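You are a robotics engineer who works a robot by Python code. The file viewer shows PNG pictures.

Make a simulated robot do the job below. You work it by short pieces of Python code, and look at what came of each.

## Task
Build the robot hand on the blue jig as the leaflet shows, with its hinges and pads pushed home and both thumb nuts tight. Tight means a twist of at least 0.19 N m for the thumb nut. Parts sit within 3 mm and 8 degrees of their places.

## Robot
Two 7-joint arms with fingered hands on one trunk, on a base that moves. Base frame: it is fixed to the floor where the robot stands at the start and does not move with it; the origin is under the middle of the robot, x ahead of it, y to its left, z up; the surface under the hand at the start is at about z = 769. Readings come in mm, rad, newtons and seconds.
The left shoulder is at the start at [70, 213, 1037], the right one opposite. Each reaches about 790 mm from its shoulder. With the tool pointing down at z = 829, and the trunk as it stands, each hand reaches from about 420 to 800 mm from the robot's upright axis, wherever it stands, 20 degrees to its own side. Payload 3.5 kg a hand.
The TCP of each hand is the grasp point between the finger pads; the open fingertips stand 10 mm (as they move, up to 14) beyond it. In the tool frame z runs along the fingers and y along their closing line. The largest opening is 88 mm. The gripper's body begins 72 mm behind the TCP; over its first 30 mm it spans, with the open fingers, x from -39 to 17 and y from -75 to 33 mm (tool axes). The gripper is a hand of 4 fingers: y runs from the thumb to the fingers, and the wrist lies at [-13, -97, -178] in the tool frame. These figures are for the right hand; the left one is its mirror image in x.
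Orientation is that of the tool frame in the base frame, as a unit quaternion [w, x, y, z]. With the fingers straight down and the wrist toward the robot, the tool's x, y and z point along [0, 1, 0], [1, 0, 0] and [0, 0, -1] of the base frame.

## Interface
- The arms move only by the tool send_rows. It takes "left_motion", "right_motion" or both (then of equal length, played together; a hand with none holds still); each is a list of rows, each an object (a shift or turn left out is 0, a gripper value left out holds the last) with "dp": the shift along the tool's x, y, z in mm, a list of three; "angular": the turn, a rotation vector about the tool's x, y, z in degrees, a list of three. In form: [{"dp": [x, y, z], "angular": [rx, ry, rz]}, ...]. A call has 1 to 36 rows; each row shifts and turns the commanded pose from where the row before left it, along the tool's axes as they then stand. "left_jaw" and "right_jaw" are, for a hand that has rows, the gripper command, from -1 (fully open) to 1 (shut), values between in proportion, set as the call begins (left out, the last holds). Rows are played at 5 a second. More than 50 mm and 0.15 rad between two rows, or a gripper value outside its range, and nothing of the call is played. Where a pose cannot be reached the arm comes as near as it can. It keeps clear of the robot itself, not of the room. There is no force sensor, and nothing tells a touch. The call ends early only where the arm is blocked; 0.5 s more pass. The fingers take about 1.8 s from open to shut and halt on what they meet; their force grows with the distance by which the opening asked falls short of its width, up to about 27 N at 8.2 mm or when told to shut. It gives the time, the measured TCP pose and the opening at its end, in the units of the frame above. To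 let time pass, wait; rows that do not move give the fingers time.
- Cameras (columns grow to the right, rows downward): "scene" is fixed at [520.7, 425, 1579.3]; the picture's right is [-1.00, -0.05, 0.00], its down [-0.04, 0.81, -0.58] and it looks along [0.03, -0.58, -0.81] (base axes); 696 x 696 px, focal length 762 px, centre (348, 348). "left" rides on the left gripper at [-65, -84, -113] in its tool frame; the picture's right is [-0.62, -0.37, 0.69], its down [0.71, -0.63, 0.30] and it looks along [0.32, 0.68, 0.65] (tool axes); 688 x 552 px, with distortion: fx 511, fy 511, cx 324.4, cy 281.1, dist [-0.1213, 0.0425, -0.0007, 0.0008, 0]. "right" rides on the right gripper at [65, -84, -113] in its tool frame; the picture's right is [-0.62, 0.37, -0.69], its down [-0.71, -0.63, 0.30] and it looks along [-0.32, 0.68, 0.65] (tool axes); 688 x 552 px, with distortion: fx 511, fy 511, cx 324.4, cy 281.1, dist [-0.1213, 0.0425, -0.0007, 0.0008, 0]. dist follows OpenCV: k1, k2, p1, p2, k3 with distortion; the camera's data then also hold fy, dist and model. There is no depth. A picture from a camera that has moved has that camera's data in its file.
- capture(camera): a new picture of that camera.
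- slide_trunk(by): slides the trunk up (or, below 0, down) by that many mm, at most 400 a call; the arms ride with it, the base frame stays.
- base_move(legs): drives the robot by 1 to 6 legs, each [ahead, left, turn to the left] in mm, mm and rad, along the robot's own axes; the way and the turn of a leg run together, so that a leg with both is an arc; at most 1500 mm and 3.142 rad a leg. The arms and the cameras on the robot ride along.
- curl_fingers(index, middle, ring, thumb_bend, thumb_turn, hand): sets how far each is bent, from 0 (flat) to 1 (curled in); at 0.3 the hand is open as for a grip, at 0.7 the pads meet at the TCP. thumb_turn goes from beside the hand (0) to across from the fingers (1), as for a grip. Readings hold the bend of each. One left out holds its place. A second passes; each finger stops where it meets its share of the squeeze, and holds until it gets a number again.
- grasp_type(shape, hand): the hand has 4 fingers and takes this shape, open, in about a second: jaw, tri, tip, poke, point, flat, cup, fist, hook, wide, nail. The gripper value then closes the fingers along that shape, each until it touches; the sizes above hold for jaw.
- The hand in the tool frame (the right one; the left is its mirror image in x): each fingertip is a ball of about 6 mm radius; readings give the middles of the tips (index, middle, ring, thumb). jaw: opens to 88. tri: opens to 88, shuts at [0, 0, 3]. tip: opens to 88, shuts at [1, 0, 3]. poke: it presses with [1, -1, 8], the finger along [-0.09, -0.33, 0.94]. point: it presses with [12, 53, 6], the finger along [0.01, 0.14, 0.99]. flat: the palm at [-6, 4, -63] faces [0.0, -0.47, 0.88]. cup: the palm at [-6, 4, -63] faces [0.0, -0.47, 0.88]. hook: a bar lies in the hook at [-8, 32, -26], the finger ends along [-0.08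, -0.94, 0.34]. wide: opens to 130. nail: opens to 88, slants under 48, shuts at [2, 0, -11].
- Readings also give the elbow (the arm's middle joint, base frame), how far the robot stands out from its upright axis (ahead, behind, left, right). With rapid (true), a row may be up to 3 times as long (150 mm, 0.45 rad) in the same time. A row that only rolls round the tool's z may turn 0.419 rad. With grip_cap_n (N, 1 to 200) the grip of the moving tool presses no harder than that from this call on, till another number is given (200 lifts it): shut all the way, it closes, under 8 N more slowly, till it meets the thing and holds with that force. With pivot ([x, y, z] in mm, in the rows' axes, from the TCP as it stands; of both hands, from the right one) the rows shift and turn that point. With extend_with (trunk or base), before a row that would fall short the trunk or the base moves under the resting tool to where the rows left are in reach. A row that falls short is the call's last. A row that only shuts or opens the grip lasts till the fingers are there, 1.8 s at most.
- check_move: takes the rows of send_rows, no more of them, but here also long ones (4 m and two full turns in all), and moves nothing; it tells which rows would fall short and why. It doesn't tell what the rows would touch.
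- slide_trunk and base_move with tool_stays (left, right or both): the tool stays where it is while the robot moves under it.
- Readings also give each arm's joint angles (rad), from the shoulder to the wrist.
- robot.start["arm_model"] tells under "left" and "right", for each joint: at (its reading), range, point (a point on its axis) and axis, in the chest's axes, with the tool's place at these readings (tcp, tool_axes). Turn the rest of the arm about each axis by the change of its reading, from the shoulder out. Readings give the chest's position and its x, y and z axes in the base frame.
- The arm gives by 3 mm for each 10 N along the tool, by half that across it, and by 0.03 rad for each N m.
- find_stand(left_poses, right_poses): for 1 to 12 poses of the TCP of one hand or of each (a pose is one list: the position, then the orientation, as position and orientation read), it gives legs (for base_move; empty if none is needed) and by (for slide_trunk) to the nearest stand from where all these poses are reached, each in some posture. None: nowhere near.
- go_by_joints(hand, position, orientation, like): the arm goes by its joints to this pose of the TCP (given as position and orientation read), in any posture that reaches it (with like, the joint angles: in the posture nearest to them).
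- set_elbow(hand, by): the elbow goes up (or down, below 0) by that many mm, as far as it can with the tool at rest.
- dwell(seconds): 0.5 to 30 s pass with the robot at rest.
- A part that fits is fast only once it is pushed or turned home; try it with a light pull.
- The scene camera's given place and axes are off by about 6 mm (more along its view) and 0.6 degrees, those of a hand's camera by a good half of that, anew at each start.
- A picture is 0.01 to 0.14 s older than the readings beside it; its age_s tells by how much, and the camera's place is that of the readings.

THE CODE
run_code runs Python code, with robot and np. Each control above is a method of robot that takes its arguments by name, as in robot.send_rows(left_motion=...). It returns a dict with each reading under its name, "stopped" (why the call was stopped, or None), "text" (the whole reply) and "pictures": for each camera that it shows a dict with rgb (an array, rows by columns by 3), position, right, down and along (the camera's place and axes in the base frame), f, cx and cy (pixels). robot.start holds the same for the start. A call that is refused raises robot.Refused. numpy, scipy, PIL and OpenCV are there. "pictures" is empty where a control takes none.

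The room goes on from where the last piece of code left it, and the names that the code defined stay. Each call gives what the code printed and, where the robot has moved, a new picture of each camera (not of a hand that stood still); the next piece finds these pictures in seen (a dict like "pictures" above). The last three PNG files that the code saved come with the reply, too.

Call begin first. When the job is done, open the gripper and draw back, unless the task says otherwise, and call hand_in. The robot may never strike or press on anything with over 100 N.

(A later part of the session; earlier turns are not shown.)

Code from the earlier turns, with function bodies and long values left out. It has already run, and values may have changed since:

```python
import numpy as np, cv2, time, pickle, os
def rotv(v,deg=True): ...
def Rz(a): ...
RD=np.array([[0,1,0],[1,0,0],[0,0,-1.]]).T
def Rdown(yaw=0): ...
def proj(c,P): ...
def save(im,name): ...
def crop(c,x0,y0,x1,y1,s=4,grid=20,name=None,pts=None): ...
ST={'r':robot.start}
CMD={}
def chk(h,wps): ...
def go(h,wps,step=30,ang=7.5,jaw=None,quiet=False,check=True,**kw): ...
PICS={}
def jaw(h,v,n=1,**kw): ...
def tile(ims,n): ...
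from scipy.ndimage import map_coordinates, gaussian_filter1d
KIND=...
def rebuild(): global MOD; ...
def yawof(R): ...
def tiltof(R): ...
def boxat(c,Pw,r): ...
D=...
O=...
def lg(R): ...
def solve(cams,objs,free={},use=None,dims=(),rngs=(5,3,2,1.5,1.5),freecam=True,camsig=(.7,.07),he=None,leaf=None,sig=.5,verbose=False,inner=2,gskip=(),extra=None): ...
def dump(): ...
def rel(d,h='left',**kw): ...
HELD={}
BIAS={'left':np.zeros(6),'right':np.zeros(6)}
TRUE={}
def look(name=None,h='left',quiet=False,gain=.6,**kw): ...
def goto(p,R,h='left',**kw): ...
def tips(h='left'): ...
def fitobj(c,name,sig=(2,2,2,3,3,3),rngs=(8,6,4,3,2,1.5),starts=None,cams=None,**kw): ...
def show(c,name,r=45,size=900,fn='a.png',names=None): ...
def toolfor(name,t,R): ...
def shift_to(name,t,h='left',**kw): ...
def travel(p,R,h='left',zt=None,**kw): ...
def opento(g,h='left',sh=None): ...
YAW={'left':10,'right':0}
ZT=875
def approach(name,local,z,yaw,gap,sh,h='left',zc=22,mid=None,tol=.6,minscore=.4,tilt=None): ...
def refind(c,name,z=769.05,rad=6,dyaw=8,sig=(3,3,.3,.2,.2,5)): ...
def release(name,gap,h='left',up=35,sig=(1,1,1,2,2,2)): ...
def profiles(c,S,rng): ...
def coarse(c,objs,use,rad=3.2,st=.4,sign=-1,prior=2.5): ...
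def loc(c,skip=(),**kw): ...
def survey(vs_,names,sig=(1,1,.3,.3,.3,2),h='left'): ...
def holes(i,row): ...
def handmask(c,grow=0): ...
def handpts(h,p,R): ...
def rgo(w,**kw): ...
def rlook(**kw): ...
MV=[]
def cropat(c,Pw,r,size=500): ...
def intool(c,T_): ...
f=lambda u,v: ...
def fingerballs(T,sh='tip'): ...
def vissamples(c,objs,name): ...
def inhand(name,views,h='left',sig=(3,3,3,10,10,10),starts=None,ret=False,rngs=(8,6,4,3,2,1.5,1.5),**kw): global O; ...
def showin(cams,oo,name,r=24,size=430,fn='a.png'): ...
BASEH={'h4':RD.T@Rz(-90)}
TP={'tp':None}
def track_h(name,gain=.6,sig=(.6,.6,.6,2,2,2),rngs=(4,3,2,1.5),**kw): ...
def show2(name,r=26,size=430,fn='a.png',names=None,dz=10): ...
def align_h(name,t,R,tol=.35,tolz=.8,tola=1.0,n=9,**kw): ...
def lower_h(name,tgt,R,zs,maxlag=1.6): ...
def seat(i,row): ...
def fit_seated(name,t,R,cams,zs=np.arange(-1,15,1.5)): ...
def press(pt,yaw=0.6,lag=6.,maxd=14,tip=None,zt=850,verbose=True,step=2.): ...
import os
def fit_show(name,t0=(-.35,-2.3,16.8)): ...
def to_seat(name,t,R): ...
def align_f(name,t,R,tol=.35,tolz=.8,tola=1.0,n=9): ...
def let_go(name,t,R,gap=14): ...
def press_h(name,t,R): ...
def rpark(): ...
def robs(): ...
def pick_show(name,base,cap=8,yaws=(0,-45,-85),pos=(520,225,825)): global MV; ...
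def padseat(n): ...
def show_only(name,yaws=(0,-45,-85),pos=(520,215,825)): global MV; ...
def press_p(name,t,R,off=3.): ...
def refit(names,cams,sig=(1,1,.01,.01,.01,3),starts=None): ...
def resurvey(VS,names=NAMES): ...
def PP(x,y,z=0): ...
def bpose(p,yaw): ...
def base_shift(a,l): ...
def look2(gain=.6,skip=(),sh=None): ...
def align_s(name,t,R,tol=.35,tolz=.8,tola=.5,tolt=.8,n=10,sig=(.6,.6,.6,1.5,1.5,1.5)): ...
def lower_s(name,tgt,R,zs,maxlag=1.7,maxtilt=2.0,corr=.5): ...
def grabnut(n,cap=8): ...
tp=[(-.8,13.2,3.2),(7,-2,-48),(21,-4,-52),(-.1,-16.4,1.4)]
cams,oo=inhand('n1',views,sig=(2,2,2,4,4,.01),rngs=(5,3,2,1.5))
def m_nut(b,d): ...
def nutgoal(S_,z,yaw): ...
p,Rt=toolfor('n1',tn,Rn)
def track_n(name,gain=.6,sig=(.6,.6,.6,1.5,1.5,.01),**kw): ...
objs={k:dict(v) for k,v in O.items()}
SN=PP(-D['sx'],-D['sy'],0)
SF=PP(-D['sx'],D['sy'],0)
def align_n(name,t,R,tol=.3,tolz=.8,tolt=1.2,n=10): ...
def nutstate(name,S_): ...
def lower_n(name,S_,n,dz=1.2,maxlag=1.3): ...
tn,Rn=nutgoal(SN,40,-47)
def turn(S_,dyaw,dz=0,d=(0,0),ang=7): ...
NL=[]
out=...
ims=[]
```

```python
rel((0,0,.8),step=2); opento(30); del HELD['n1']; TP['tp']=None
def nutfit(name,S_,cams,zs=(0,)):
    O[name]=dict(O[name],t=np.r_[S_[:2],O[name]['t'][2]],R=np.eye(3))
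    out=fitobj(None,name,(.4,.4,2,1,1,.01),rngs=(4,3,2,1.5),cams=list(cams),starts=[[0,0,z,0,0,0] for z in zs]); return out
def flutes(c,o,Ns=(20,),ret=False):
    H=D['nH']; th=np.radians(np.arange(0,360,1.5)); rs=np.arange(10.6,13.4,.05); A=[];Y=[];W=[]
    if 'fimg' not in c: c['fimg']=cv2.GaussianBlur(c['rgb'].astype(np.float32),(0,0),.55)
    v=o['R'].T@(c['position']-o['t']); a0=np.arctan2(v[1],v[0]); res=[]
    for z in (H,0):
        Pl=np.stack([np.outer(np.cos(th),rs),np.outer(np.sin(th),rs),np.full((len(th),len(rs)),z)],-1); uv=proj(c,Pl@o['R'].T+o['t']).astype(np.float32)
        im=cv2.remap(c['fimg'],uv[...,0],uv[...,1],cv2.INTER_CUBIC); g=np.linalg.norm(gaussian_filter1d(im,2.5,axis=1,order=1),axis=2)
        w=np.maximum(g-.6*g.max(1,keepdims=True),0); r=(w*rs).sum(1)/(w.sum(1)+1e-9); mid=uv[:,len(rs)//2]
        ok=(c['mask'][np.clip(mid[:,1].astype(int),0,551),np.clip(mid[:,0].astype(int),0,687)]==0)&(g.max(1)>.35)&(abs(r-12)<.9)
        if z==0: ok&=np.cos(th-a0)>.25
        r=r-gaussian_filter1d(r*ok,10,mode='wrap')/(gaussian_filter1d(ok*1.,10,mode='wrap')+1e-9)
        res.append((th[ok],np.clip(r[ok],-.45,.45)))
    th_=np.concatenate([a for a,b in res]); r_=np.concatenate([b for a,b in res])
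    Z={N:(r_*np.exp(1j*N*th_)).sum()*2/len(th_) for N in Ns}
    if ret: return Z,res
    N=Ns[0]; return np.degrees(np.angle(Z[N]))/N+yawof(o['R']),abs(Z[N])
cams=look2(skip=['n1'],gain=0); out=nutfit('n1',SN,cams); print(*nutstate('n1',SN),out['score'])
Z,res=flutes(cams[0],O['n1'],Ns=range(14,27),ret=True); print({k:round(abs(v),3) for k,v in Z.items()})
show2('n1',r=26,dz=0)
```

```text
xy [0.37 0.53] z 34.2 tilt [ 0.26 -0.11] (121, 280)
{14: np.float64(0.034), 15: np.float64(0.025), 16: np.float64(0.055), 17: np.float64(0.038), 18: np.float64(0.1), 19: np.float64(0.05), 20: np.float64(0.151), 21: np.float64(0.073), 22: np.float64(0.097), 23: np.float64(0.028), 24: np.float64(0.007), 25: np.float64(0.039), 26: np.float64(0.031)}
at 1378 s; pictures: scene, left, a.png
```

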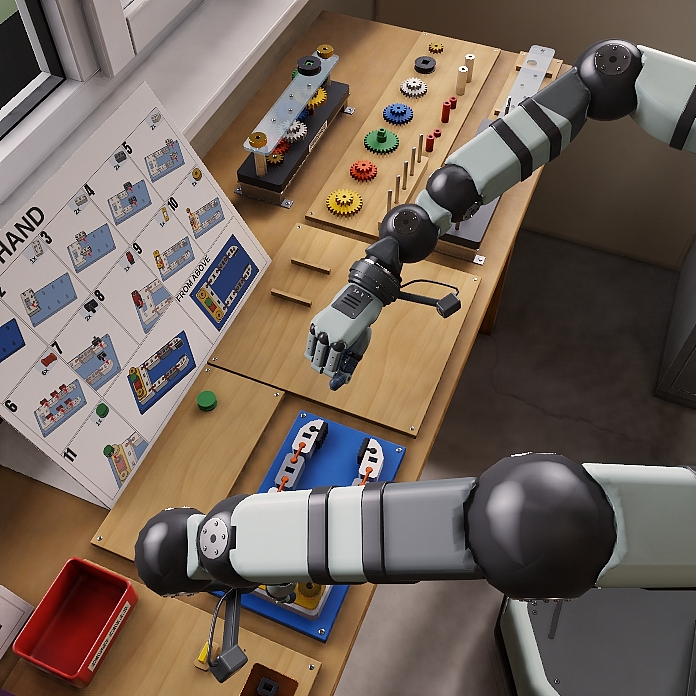

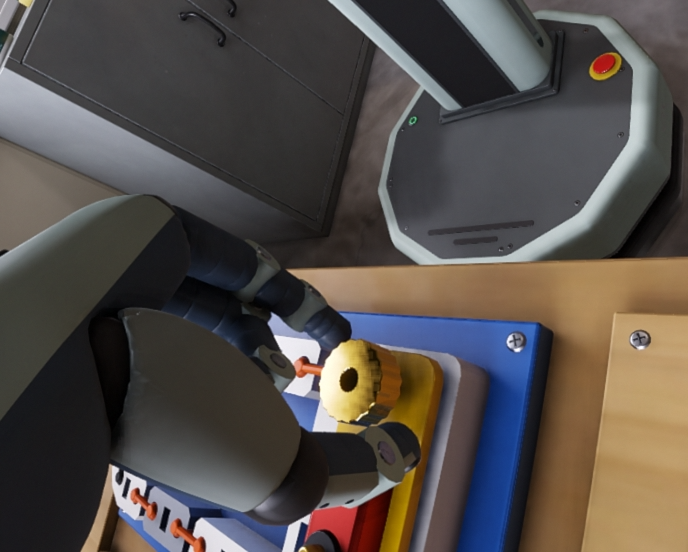

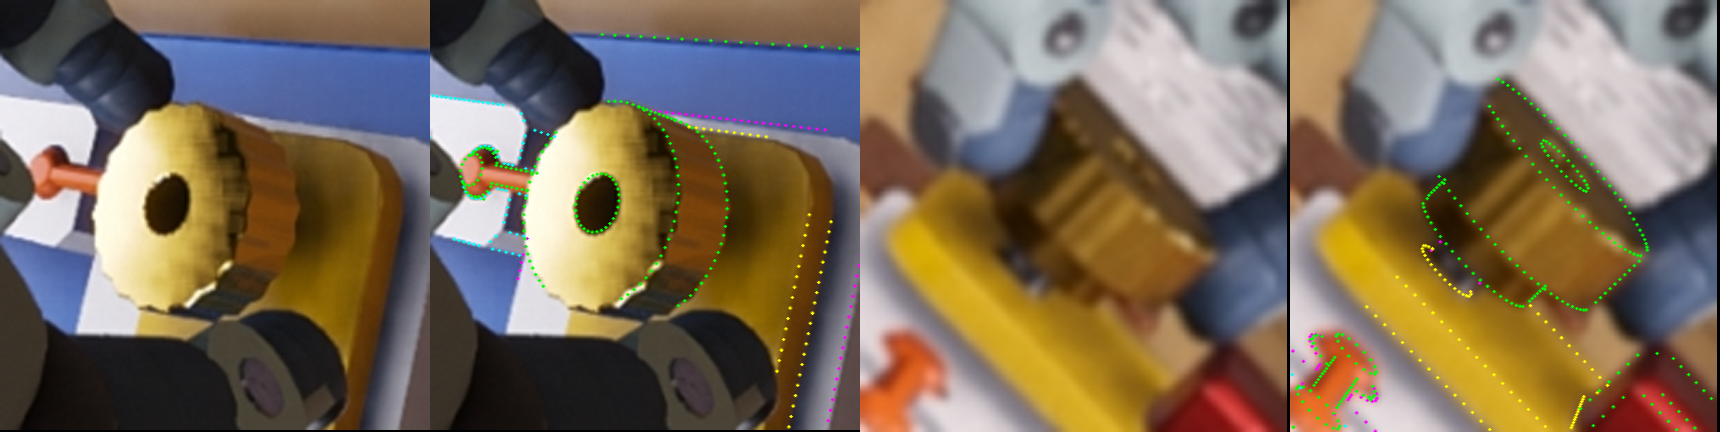

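```python
NLOG=[]
def gripose(name,yaw,dz=0):
    Rg=Rdown(yaw); return O[name]['t']+[0,0,7.3+dz]-Rg@[.1,-1.2,0],Rg
def nutlook(name,S_,gain=.5,zs=(0,-.5)):
    cams=look2(skip=[name],gain=gain); out=nutfit(name,S_,cams,zs); a,m=flutes(cams[0],O[name]); return cams,a%18,m,out['score']
def stroke(name,S_,y0=-50,dy=-81,cap=8,down=.6,gap=30):
    p,Rg=gripose(name,y0); 
    if abs(YAW['left']-y0)>1:
        b=BIAS['left']; n=int(abs(YAW['left']-y0)//40)+1; ya=YAW['left']
        w=[]
        for i in range(1,n+1):
            q,Rq=gripose(name,ya+(y0-ya)*i/n); w.append((q-b[:3],rotv(-b[3:])@Rq))
        go('left',w,quiet=True,ang=8.4); YAW['left']=y0
    for i in range(4):
        cams,a0,m0,sc=nutlook(name,S_,gain=.7); p,Rg=gripose(name,y0); e=TRUE['left'][0]-p
        if np.hypot(*e[:2])<.6 and abs(e[2])<.9: break
        go('left',(CMD['left'][0]-.8*e,CMD['left'][1]),quiet=True,check=False,step=3)
    z0=O[name]['t'][2]-S_[2]
    jaw('left',1,grip_cap_n=cap)
    turn(O[name]['t'],dy,-down,ang=8.2); g=ST['r']['left_finger_gap']; T1=tips()[[0,3]]
    cl=look(quiet=True,gain=0,skip=[name]); Tl=TRUE['left']
    opento(gap); cams,a1,m1,sc=nutlook(name,S_,gain=0)
    back=lg(TRUE['left'][1]@Tl[1].T)[2]; z1=O[name]['t'][2]-S_[2]
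    slip=(a1-a0-dy+9)%18-9
    print('z %.2f -> %.2f'%(z0,z1),'xy',(O[name]['t']-S_)[:2],'tilt',tiltof(O[name]['R']),'flute %.1f -> %.1f (%.2f %.2f) short by %.1f'%(a0,a1,m0,m1,slip),'gap',g,'tips x',T1[:,0],'spring %.2f'%back,'tries',i+1,sc)
    NLOG.append((name,z0,z1,a0,a1,dy,cl,cams)); return z1,slip
for k in range(4): stroke('n1',SN)
show2('n1',r=26,dz=0)
```

```text
z 34.21 -> 33.93 xy [0.31 0.45] tilt [-0.22  0.01] flute 13.7 -> 5.5 (0.15 0.19) short by 0.8 gap 16.7 tips x [0.1 0.1] spring 0.05 tries 2 (110, 274)
z 34.00 -> 33.57 xy [-0.24  0.19] tilt [-0.05 -0.07] flute 4.9 -> 11.5 (0.19 0.17) short by -2.4 gap 19.0 tips x [-0.1  0. ] spring 0.19 tries 4 (104, 283)
z 33.62 -> 33.39 xy [-0.22 -0.15] tilt [-0.44 -0.03] flute 11.3 -> 5.6 (0.21 0.17) short by 3.3 gap 18.1 tips x [-0.9  0.2] spring 0.23 tries 1 (108, 283)
z 33.38 -> 33.15 xy [-0.62 -0.26] tilt [-0.02  0.07] flute 5.6 -> 14.6 (0.22 0.18) short by 0.1 gap 16.9 tips x [-1.1 -0.1] spring -0.06 tries 4 (113, 274)
at 1415 s; pictures: scene, a.png
```

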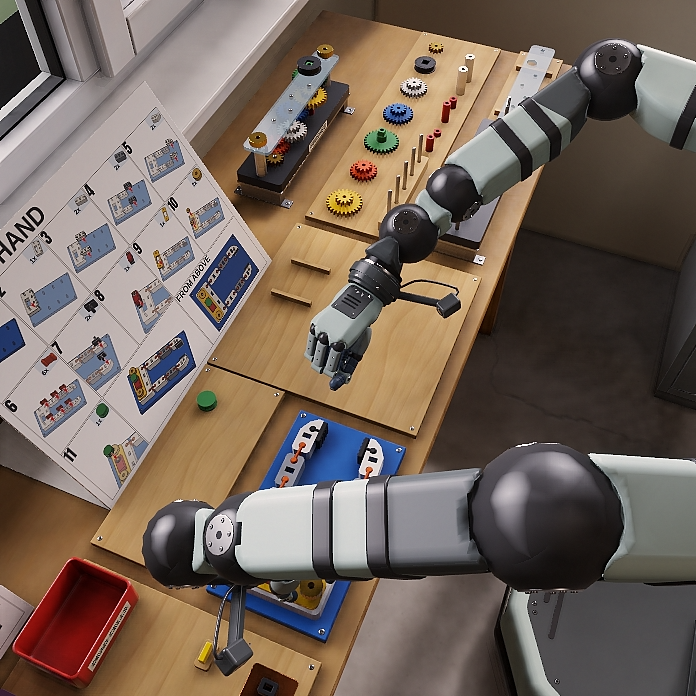

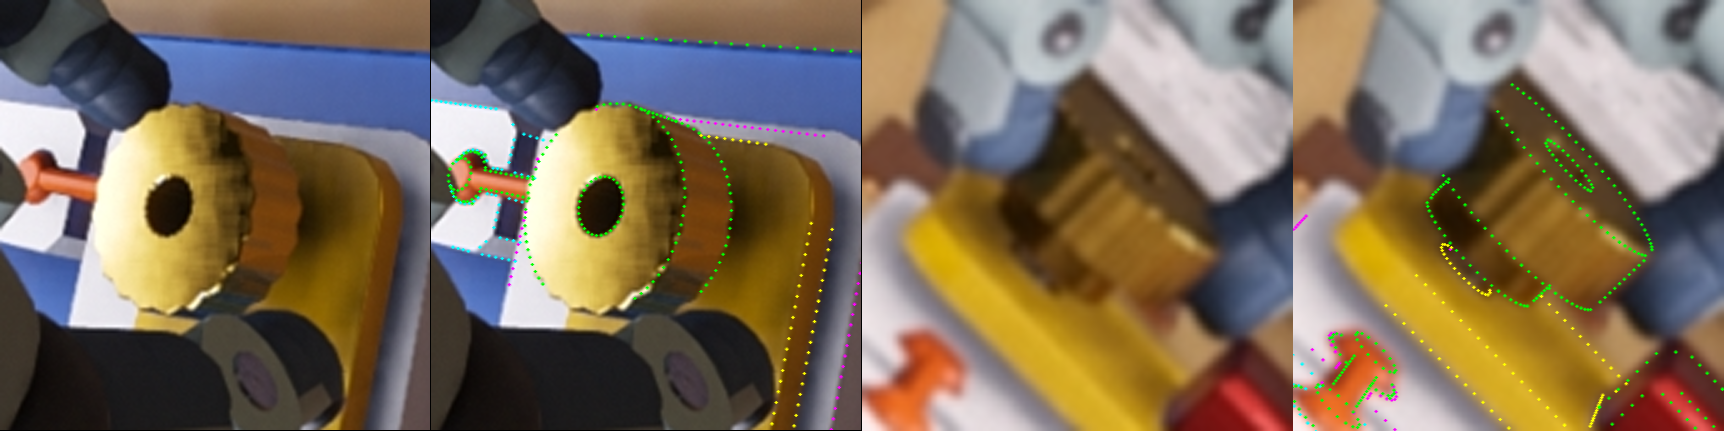

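```python
for k in range(10):
    z1,sl=stroke('n1',SN,down=.3)
    if z1<30.85 or abs(sl)>6.5: break
show2('n1',r=26,dz=0); dump()
```

```text
z 33.04 -> 32.87 xy [-0.61 -0.27] tilt [-0.09 -0.05] flute 14.5 -> 0.4 (0.20 0.15) short by -5.1 gap 20.2 tips x [-0.4  0.8] spring 0.02 tries 3 (112, 270)
z 32.86 -> 32.77 xy [0.25 0.17] tilt [-0.42  0.5 ] flute 1.2 -> 1.7 (0.21 0.13) short by -8.5 gap 20.0 tips x [ 0.5 -0.6] spring 0.14 tries 3 (110, 278)
at 1432 s; pictures: scene, a.png
```

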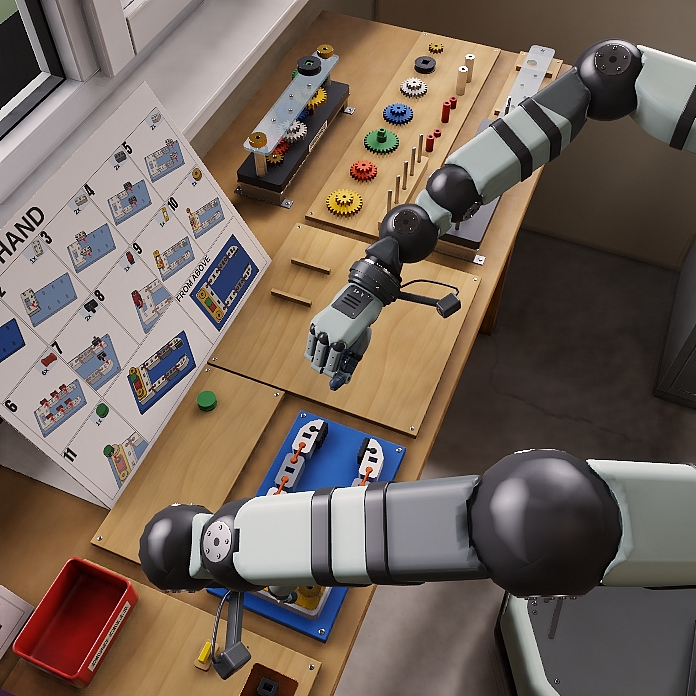

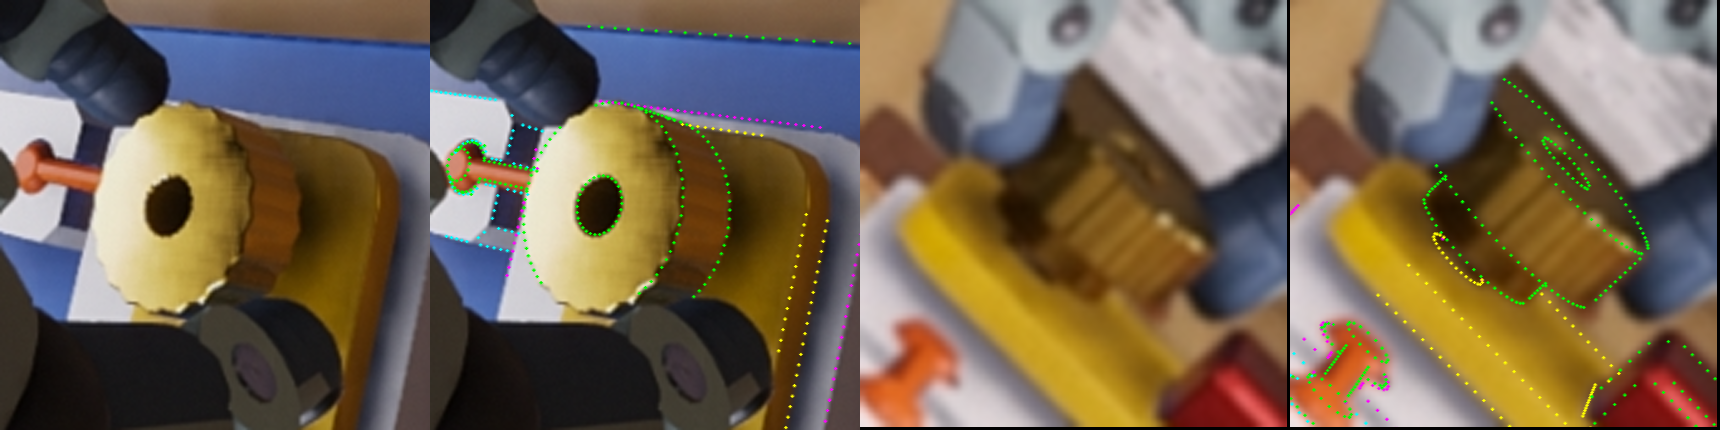

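```python
print(tips().tolist(),ST['r']['left_finger_gap'])
ims=[]
for L in NLOG[-4:]:
    cl=L[6]; print(np.array(cl['reading']['left_fingertips'])[[0,3]].tolist(), np.array(L[7][0]['reading']['left_fingertips'])[[0,3]].tolist())
    ims.append(crop(cl,270,290,470,490,2.1,grid=0))
for L in NLOG[-4:]: ims.append(crop(L[7][0],270,290,470,490,2.1,grid=0))
save(tile(ims,4),'a.png')
```

```text
[[0.2, 21.5, 3.5], [6.8, -2.7, -42.3], [21.6, -5.8, -47.7], [-0.4, -22.3, 3.4]] 29.8
[[-0.9, 14.1, 2.8], [0.2, -15.5, 2.2]] [[-0.1, 21.2, 3.4], [0.6, -22.3, 3.6]]
[[-1.1, 14.0, 2.5], [-0.1, -14.9, 2.9]] [[0.3, 21.3, 2.4], [-0.2, -21.4, 2.5]]
[[-0.4, 15.2, 2.9], [0.8, -16.1, 2.2]] [[-0.1, 19.5, 2.5], [-0.4, -21.2, 1.3]]
[[0.5, 14.8, 3.2], [-0.6, -15.7, 3.3]] [[0.2, 21.5, 3.5], [-0.4, -22.3, 3.4]]
at 1432 s; pictures: a.png
```

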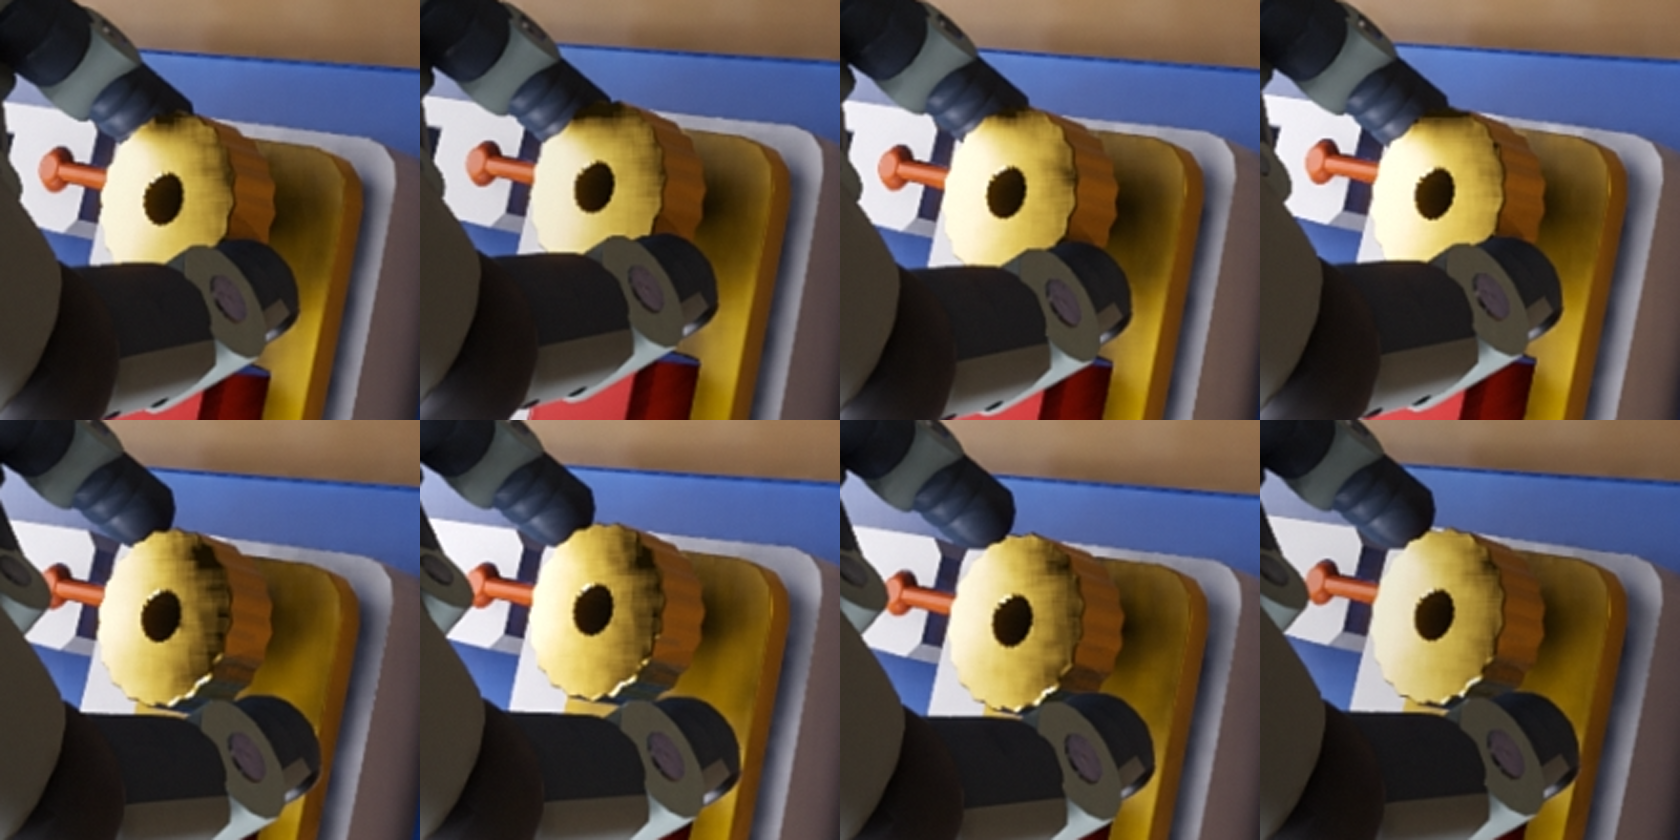

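```python
def prestroke(name,S_,y0):
    if abs(YAW['left']-y0)>1:
        b=BIAS['left']; n=int(abs(YAW['left']-y0)//40)+1; ya=YAW['left']; w=[]
        for i in range(1,n+1):
            q,Rq=gripose(name,ya+(y0-ya)*i/n); w.append((q-b[:3],rotv(-b[3:])@Rq))
        go('left',w,quiet=True,ang=8.4); YAW['left']=y0
    for i in range(4):
        cams,a0,m0,sc=nutlook(name,S_,gain=.7); p,Rg=gripose(name,y0); e=TRUE['left'][0]-p
        if np.hypot(*e[:2])<.7 and abs(e[2])<.9 or i==3: break
        go('left',(CMD['left'][0]-.8*e,CMD['left'][1]),quiet=True,check=False,step=3)
    return cams,a0
def nrep(name,S_,tag=''):
    cams,a,m,sc=nutlook(name,S_,gain=0)
    print(tag,'yaw %.2f'%yawof(TRUE['left'][1]@RD.T),'(true-cmd %.2f)'%lg(TRUE['left'][1]@CMD['left'][1].T)[2],'z %.2f'%(O[name]['t'][2]-S_[2]),(O[name]['t']-S_)[:2],'flute %.1f (%.2f)'%(a,m),'gap',ST['r']['left_finger_gap'],tips()[[0,3]].tolist()); return cams,a
cams,a0=prestroke('n1',SN,-50); Q=[nrep('n1',SN,'open')[0]]
jaw('left',1,grip_cap_n=8); Q.append(nrep('n1',SN,'shut')[0])
for k in range(3):
    turn(O['n1']['t'],-27,-.1); Q.append(nrep('n1',SN,'turn')[0])
opento(30); Q.append(nrep('n1',SN,'open')[0])
save(tile([crop(q[0],270,290,470,490,2.6,grid=0) for q in Q],3),'a.png')
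```

```text
open yaw -49.73 (true-cmd 0.12) z 32.93 [0.26 0.  ] flute 2.6 (0.17) gap 29.9 [[0.2, 21.5, 3.5], [-0.4, -22.3, 3.4]]
shut yaw -49.76 (true-cmd 0.09) z 32.93 [ 0.24 -0.08] flute 2.8 (0.17) gap 20.1 [[0.0, 14.9, 3.7], [-0.1, -16.4, 2.1]]
turn yaw -76.62 (true-cmd 0.24) z 32.57 [0.16 0.11] flute 11.7 (0.17) gap 19.1 [[-1.3, 14.5, 3.0], [-1.3, -15.9, 1.5]]
turn yaw -103.62 (true-cmd 0.23) z 32.79 [0.27 0.18] flute 1.3 (0.20) gap 19.7 [[-1.3, 14.5, 3.0], [-1.3, -15.9, 1.5]]
turn yaw -130.74 (true-cmd 0.11) z 32.63 [0.17 0.11] flute 8.5 (0.17) gap 19.7 [[-0.7, 15.7, 3.1], [0.2, -15.5, 2.3]]
open yaw -130.63 (true-cmd 0.22) z 32.54 [0.21 0.16] flute 9.7 (0.14) gap 29.6 [[0.1, 21.3, 2.6], [-0.7, -20.9, 1.9]]
at 1441 s; pictures: scene, a.png
```

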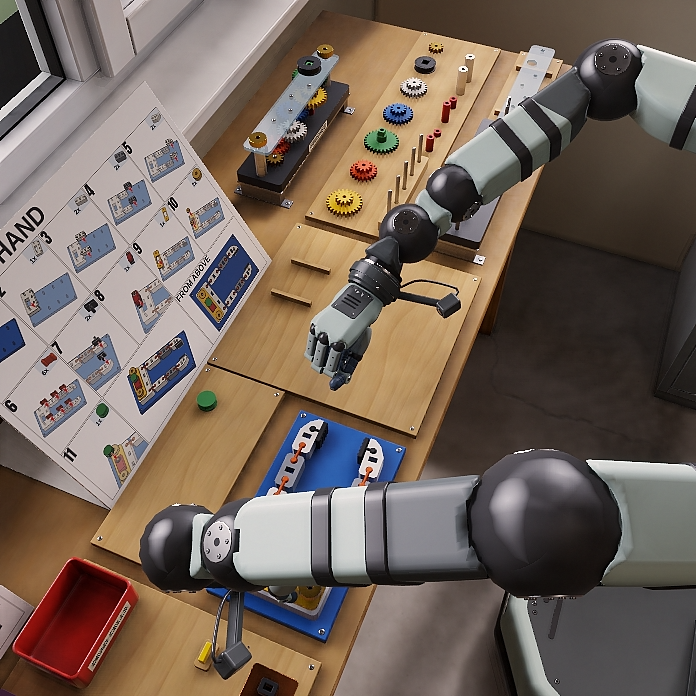

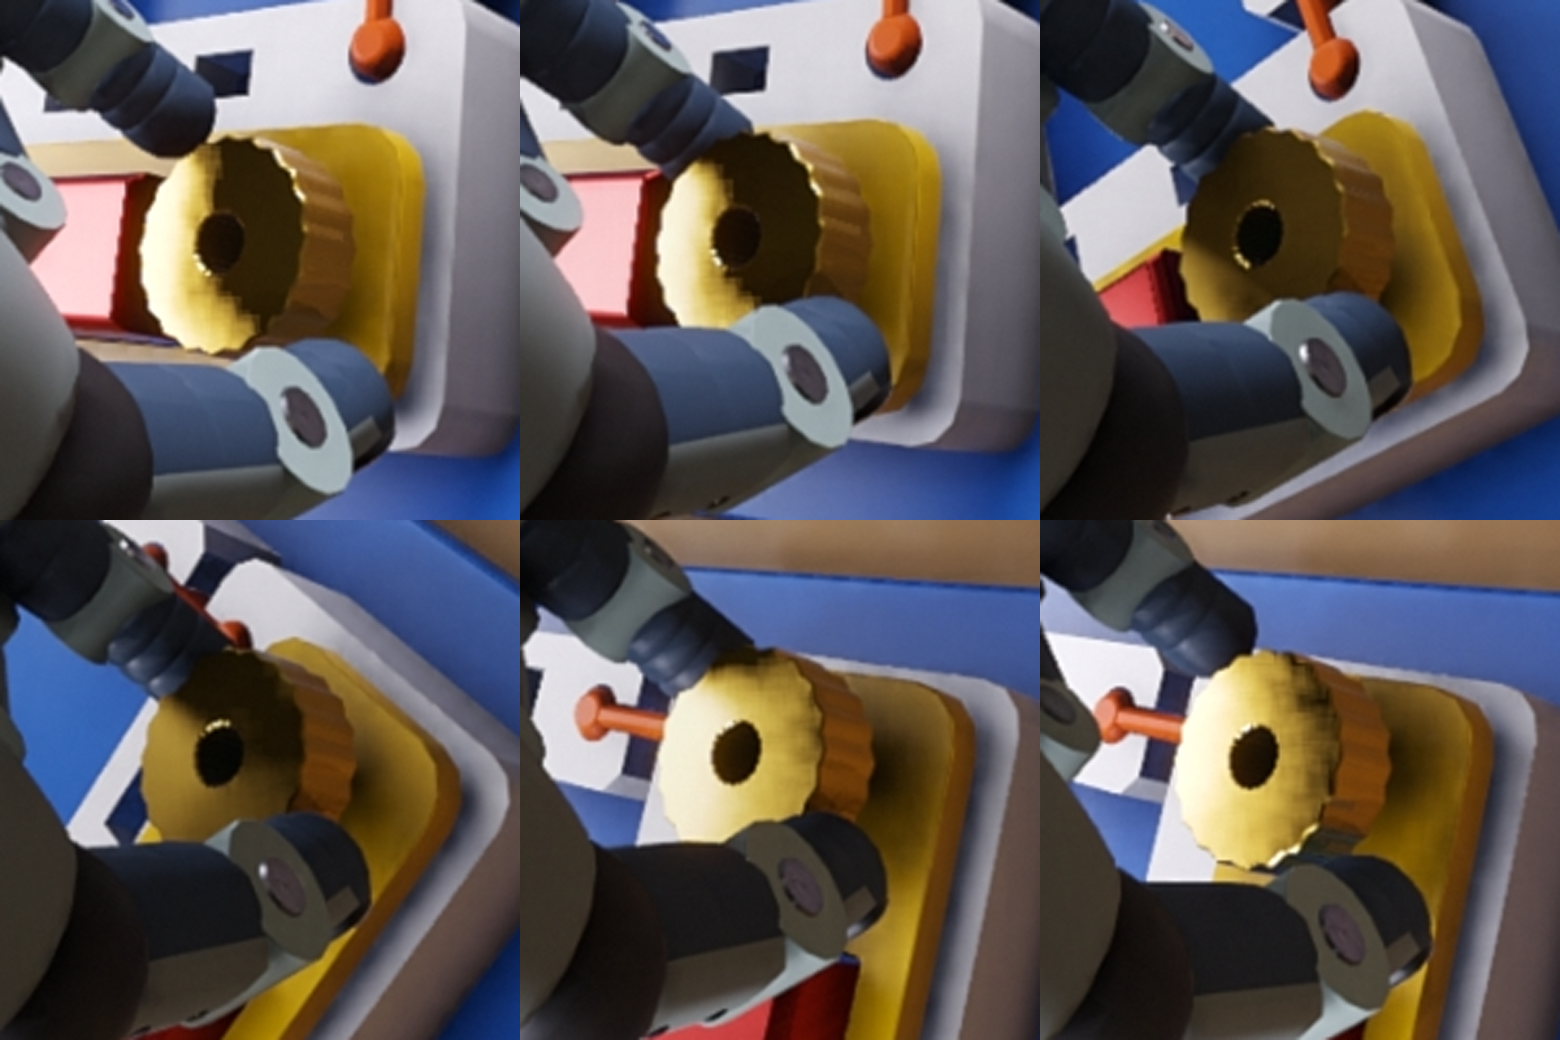

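```python
for k in range(9):
    z1,sl=stroke('n1',SN,down=.3)
    if z1<30.85: break
show2('n1',r=26,dz=0); dump()
```

```text
z 32.64 -> 32.44 xy [-0.33  0.04] tilt [0.06 0.34] flute 9.6 -> 9.4 (0.21 0.19) short by 8.8 gap 18.7 tips x [ 0.4 -0.4] spring 0.19 tries 4 (97, 275)
z 32.39 -> 32.15 xy [-0.67 -0.22] tilt [ 0.25 -0.03] flute 9.7 -> 0.8 (0.22 0.10) short by 0.1 gap 19.7 tips x [0.  0.3] spring 0.11 tries 2 (122, 285)
z 32.09 -> 32.03 xy [-0.47 -0.15] tilt [ 0.18 -0.07] flute 1.1 -> 1.6 (0.19 0.16) short by -8.5 gap 18.0 tips x [-0.7 -1.3] spring 0.16 tries 3 (117, 273)
z 32.04 -> 31.90 xy [-0.67 -0.39] tilt [ 0.06 -0.07] flute 1.7 -> 9.4 (0.20 0.18) short by -1.4 gap 18.9 tips x [0.1 0.4] spring 0.16 tries 3 (106, 282)
z 31.80 -> 31.64 xy [-0.64 -0.2 ] tilt [ 0.24 -0.33] flute 9.4 -> 5.0 (0.21 0.16) short by 4.5 gap 18.7 tips x [-0.7  0.9] spring 0.21 tries 2 (115, 270)
z 31.58 -> 31.38 xy [-0.65 -0.32] tilt [ 0.29 -0.32] flute 5.2 -> 4.7 (0.21 0.11) short by 8.5 gap 18.2 tips x [-1.3  0.2] spring 0.12 tries 3 (112, 275)
z 31.30 -> 31.09 xy [-0.4   0.02] tilt [0.03 0.05] flute 5.1 -> 13.1 (0.19 0.17) short by -1.0 gap 16.1 tips x [-0.2 -0.4] spring -0.05 tries 2 (117, 280)
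z 31.09 -> 30.84 xy [-0.56 -0.05] tilt [-0.04  0.23] flute 13.8 -> 1.0 (0.19 0.14) short by -3.8 gap 18.0 tips x [ 0.3 -0.4] spring 0.17 tries 2 (129, 280)
at 1513 s; pictures: scene, a.png
```

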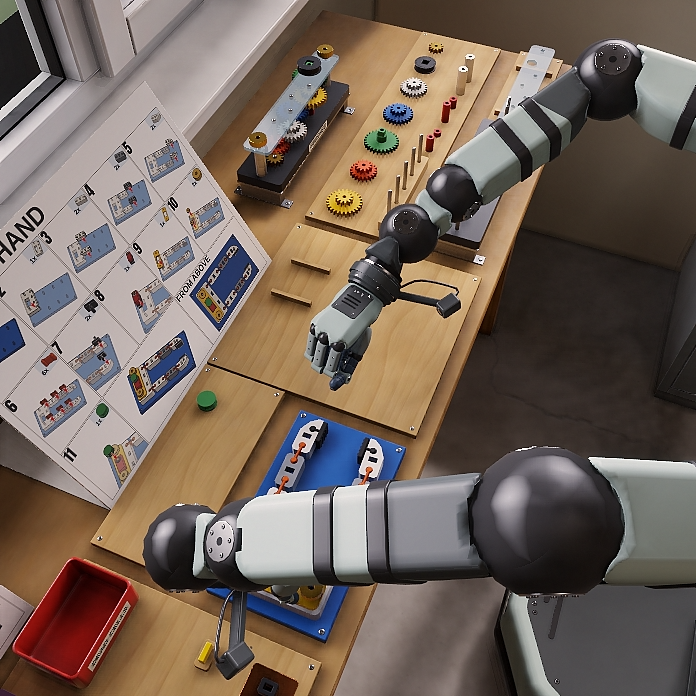

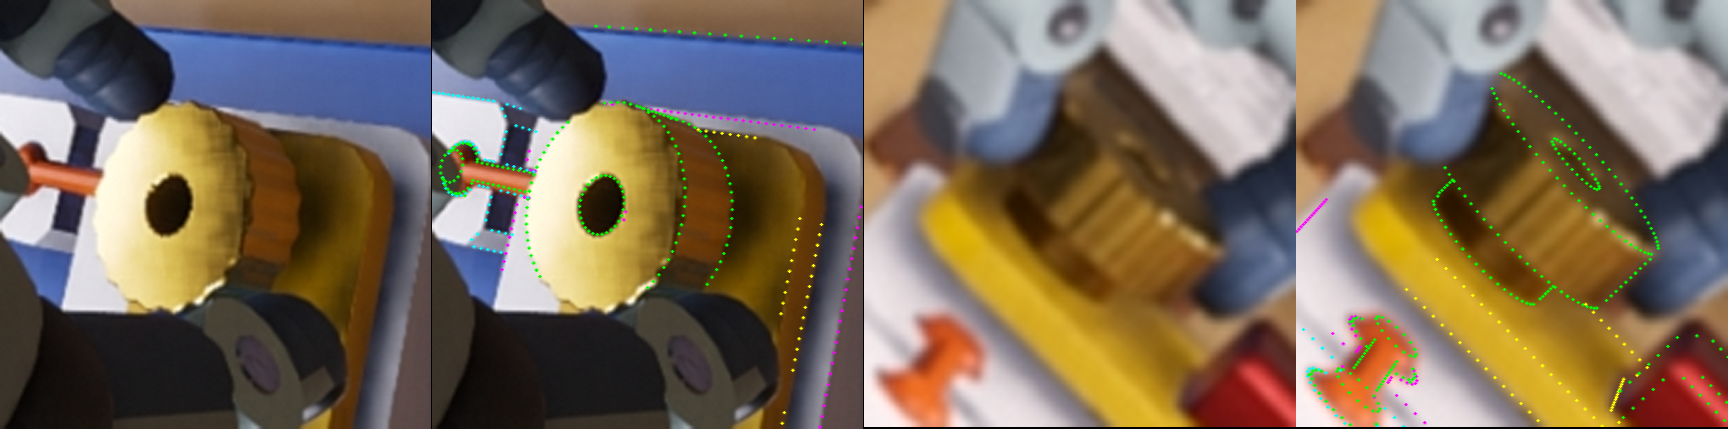

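```python
rel((0,0,20),step=5); c=look(quiet=True); nutfit('n1',SN,[c]); print(*nutstate('n1',SN))
travel([520,280,ZT],Rdown(-60),yaw=-60); rpark()
c=approach('n2',(0,0),781.7,-50,36,'tip',mid=[0,-.8,3],tol=.4,zc=16)
show(c,'n2',r=35,size=500,fn='b.png')
```

```text
xy [-0.49  0.05] z 31.15 tilt [0.38 0.33]
  tips [[0.3, 24.5, 3.5], [7.2, -2.7, -38.6], [20.6, -6.3, -46.6], [0.3, -24.1, 3.4]] gap 32.8
  scores {'n2': 0.68, 'trayB': 0.99}
  at [584.06 -67.43 798.08] err [-0.08  0.35  0.38] [ 0.13 -0.11  0.01] tries 2 n (213, 0.16)
  at [584.14 -67.76 781.7 ] err [0.01 0.02 0.  ] [ 0.14 -0.13  0.03] tries 4 n (204, 0.18)
at 1534 s; pictures: scene, right, left, b.png
```

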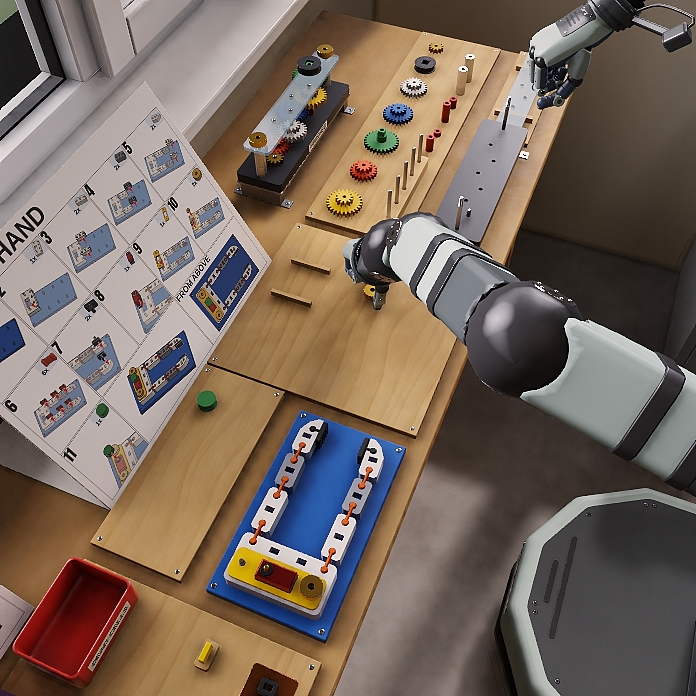

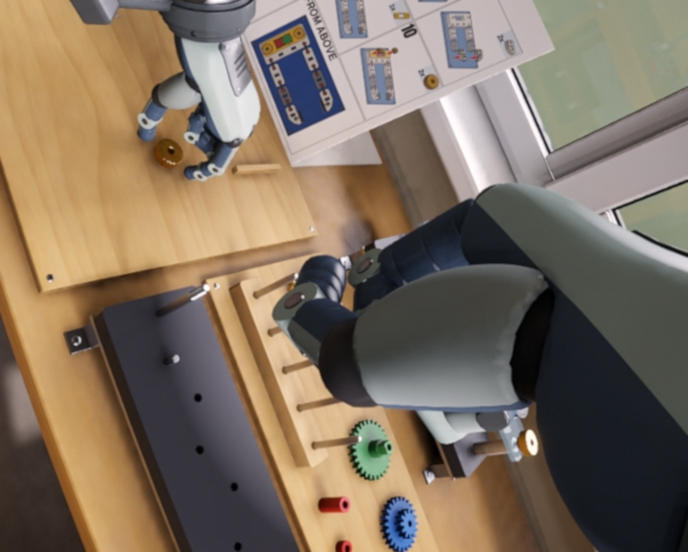

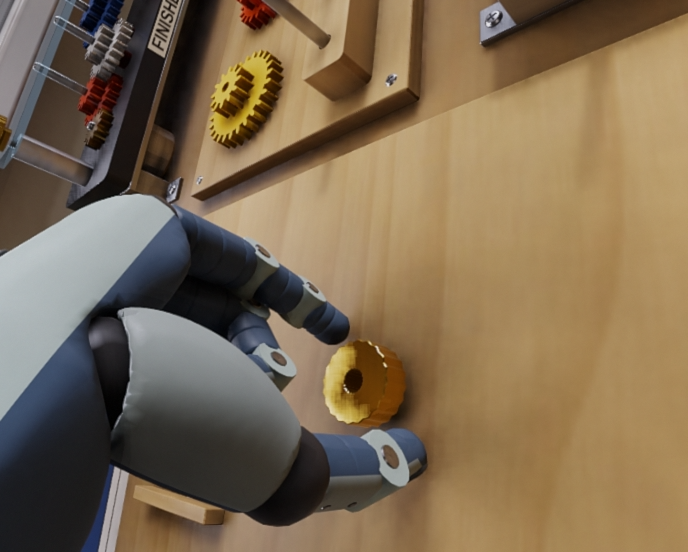

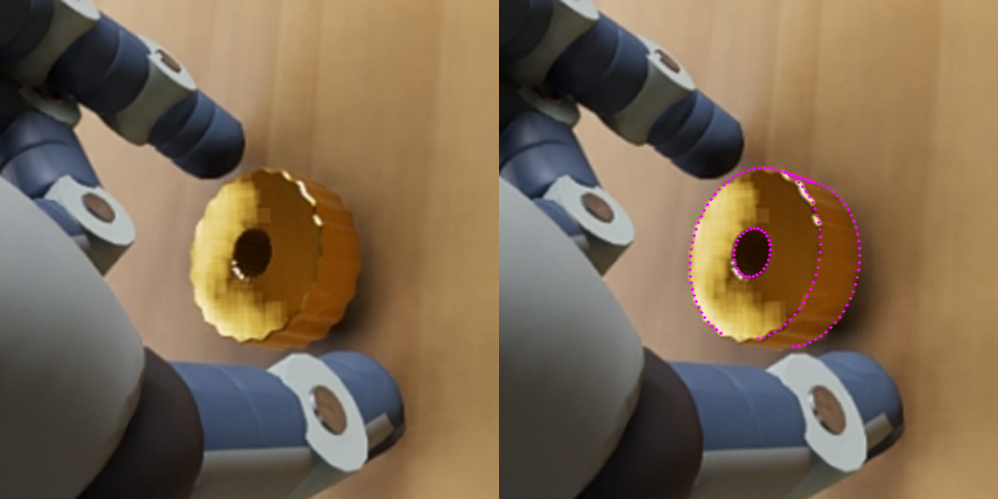

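```python
grabnut('n2'); os.replace('a.png','b.png')
if ST['r']['left_finger_gap']>12:
    rel((0,0,ZT-CMD['left'][0][2]),step=12); travel([480,250,ZT],Rdown(-30),yaw=-30)
    base_shift(70,0); look(gain=1)
    show_only('n2',yaws=(0,-45),pos=(520,225,835))
    views=[(m[0],m[2],tp) for m in MV]+[(m[1],m[2],tp) for m in MV]
    cams,oo=inhand('n2',views,sig=(2,2,2,4,4,.01),rngs=(5,3,2,1.5)); showin(cams,oo,'n2')
    w=[(np.r_[SF[:2],850],CMD['left'][1])]+[(np.r_[SF[:2],812],Rdown(y)) for y in (-45,-90,-120,-135)]; print(chk('left',w)[:300])
```

```text
gap 19.1 [[-0.3, 15.4, 2.7], [7.0, -2.2, -45.2], [20.9, -5.2, -50.9], [-0.7, -16.1, 2.6]]
   n2 [583.96 -67.74 773.96] yaw -49.98 tilt [ 0.2  -0.52] | in hand [0.4  0.37 7.57] slip [ 1.08 -0.6   0.03] [ 0.19 -0.53  0.  ] | fit (80, 0.31) (48, 99) cam (81, 0.06) t-c [-1.88  4.02  0.95]
   n2 [584.31 -67.21 778.25] yaw -50.01 tilt [ 0.32 -0.26] | in hand [0.52 0.52 7.45] slip [ 0.19 -0.04  0.12] [ 0.08  0.21 -0.  ] | fit (85, 0.37) (50, 100) cam (80, 0.07) t-c [-1.71  4.59  1.12]
[-0.02  0.23  0.  ] [[-0.3, 15.4, 2.7], [6.5, -3.9, -48.9], [20.8, -3.3, -55.6], [-0.3, -16.1, 1.4]]
   n2 [584.17 -67.17 778.44] yaw -50.01 tilt [ 0.55 -0.21] | in hand [0.52 0.47 7.4 ] slip [-0.04  0.03  0.05] [0.23 0.05 0.  ] | fit (85, 0.39) (50, 100) cam (80, 0.07) t-c [-1.82  4.6   1.26]
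None [-1.9, -1.5, -0.33] [66.8, -28.0, -0.327]
left reading-cmd [-3.11  4.26  0.22] [ 0.55 -0.01  0.35]
right reading-cmd [ 0.56  6.63 -0.8 ] [ 0.26  0.39 -0.03]
  true [550.48 251.06 874.63] true-cmd [-3.54  5.    0.76  0.58 -0.01  0.28] n (1544, 0.16) sd 0.14
gap 19.7
  in hand [ 0.29 -0.18  6.44] rot [ 0.98 -0.33  0.  ] (224, 507) sd [0.06 0.06 0.04 0.35 0.27 0.01]
every row is in reach
left fingertips at the last pose, as now bent (base frame): [[633.0, 138.0, 811.0], [651.0, 138.0, 863.0], [658.0, 126.0, 870.0], [660.0, 150.0, 813.0]]
at 1560 s; pictures: scene, right, left, b.png, a.png
```

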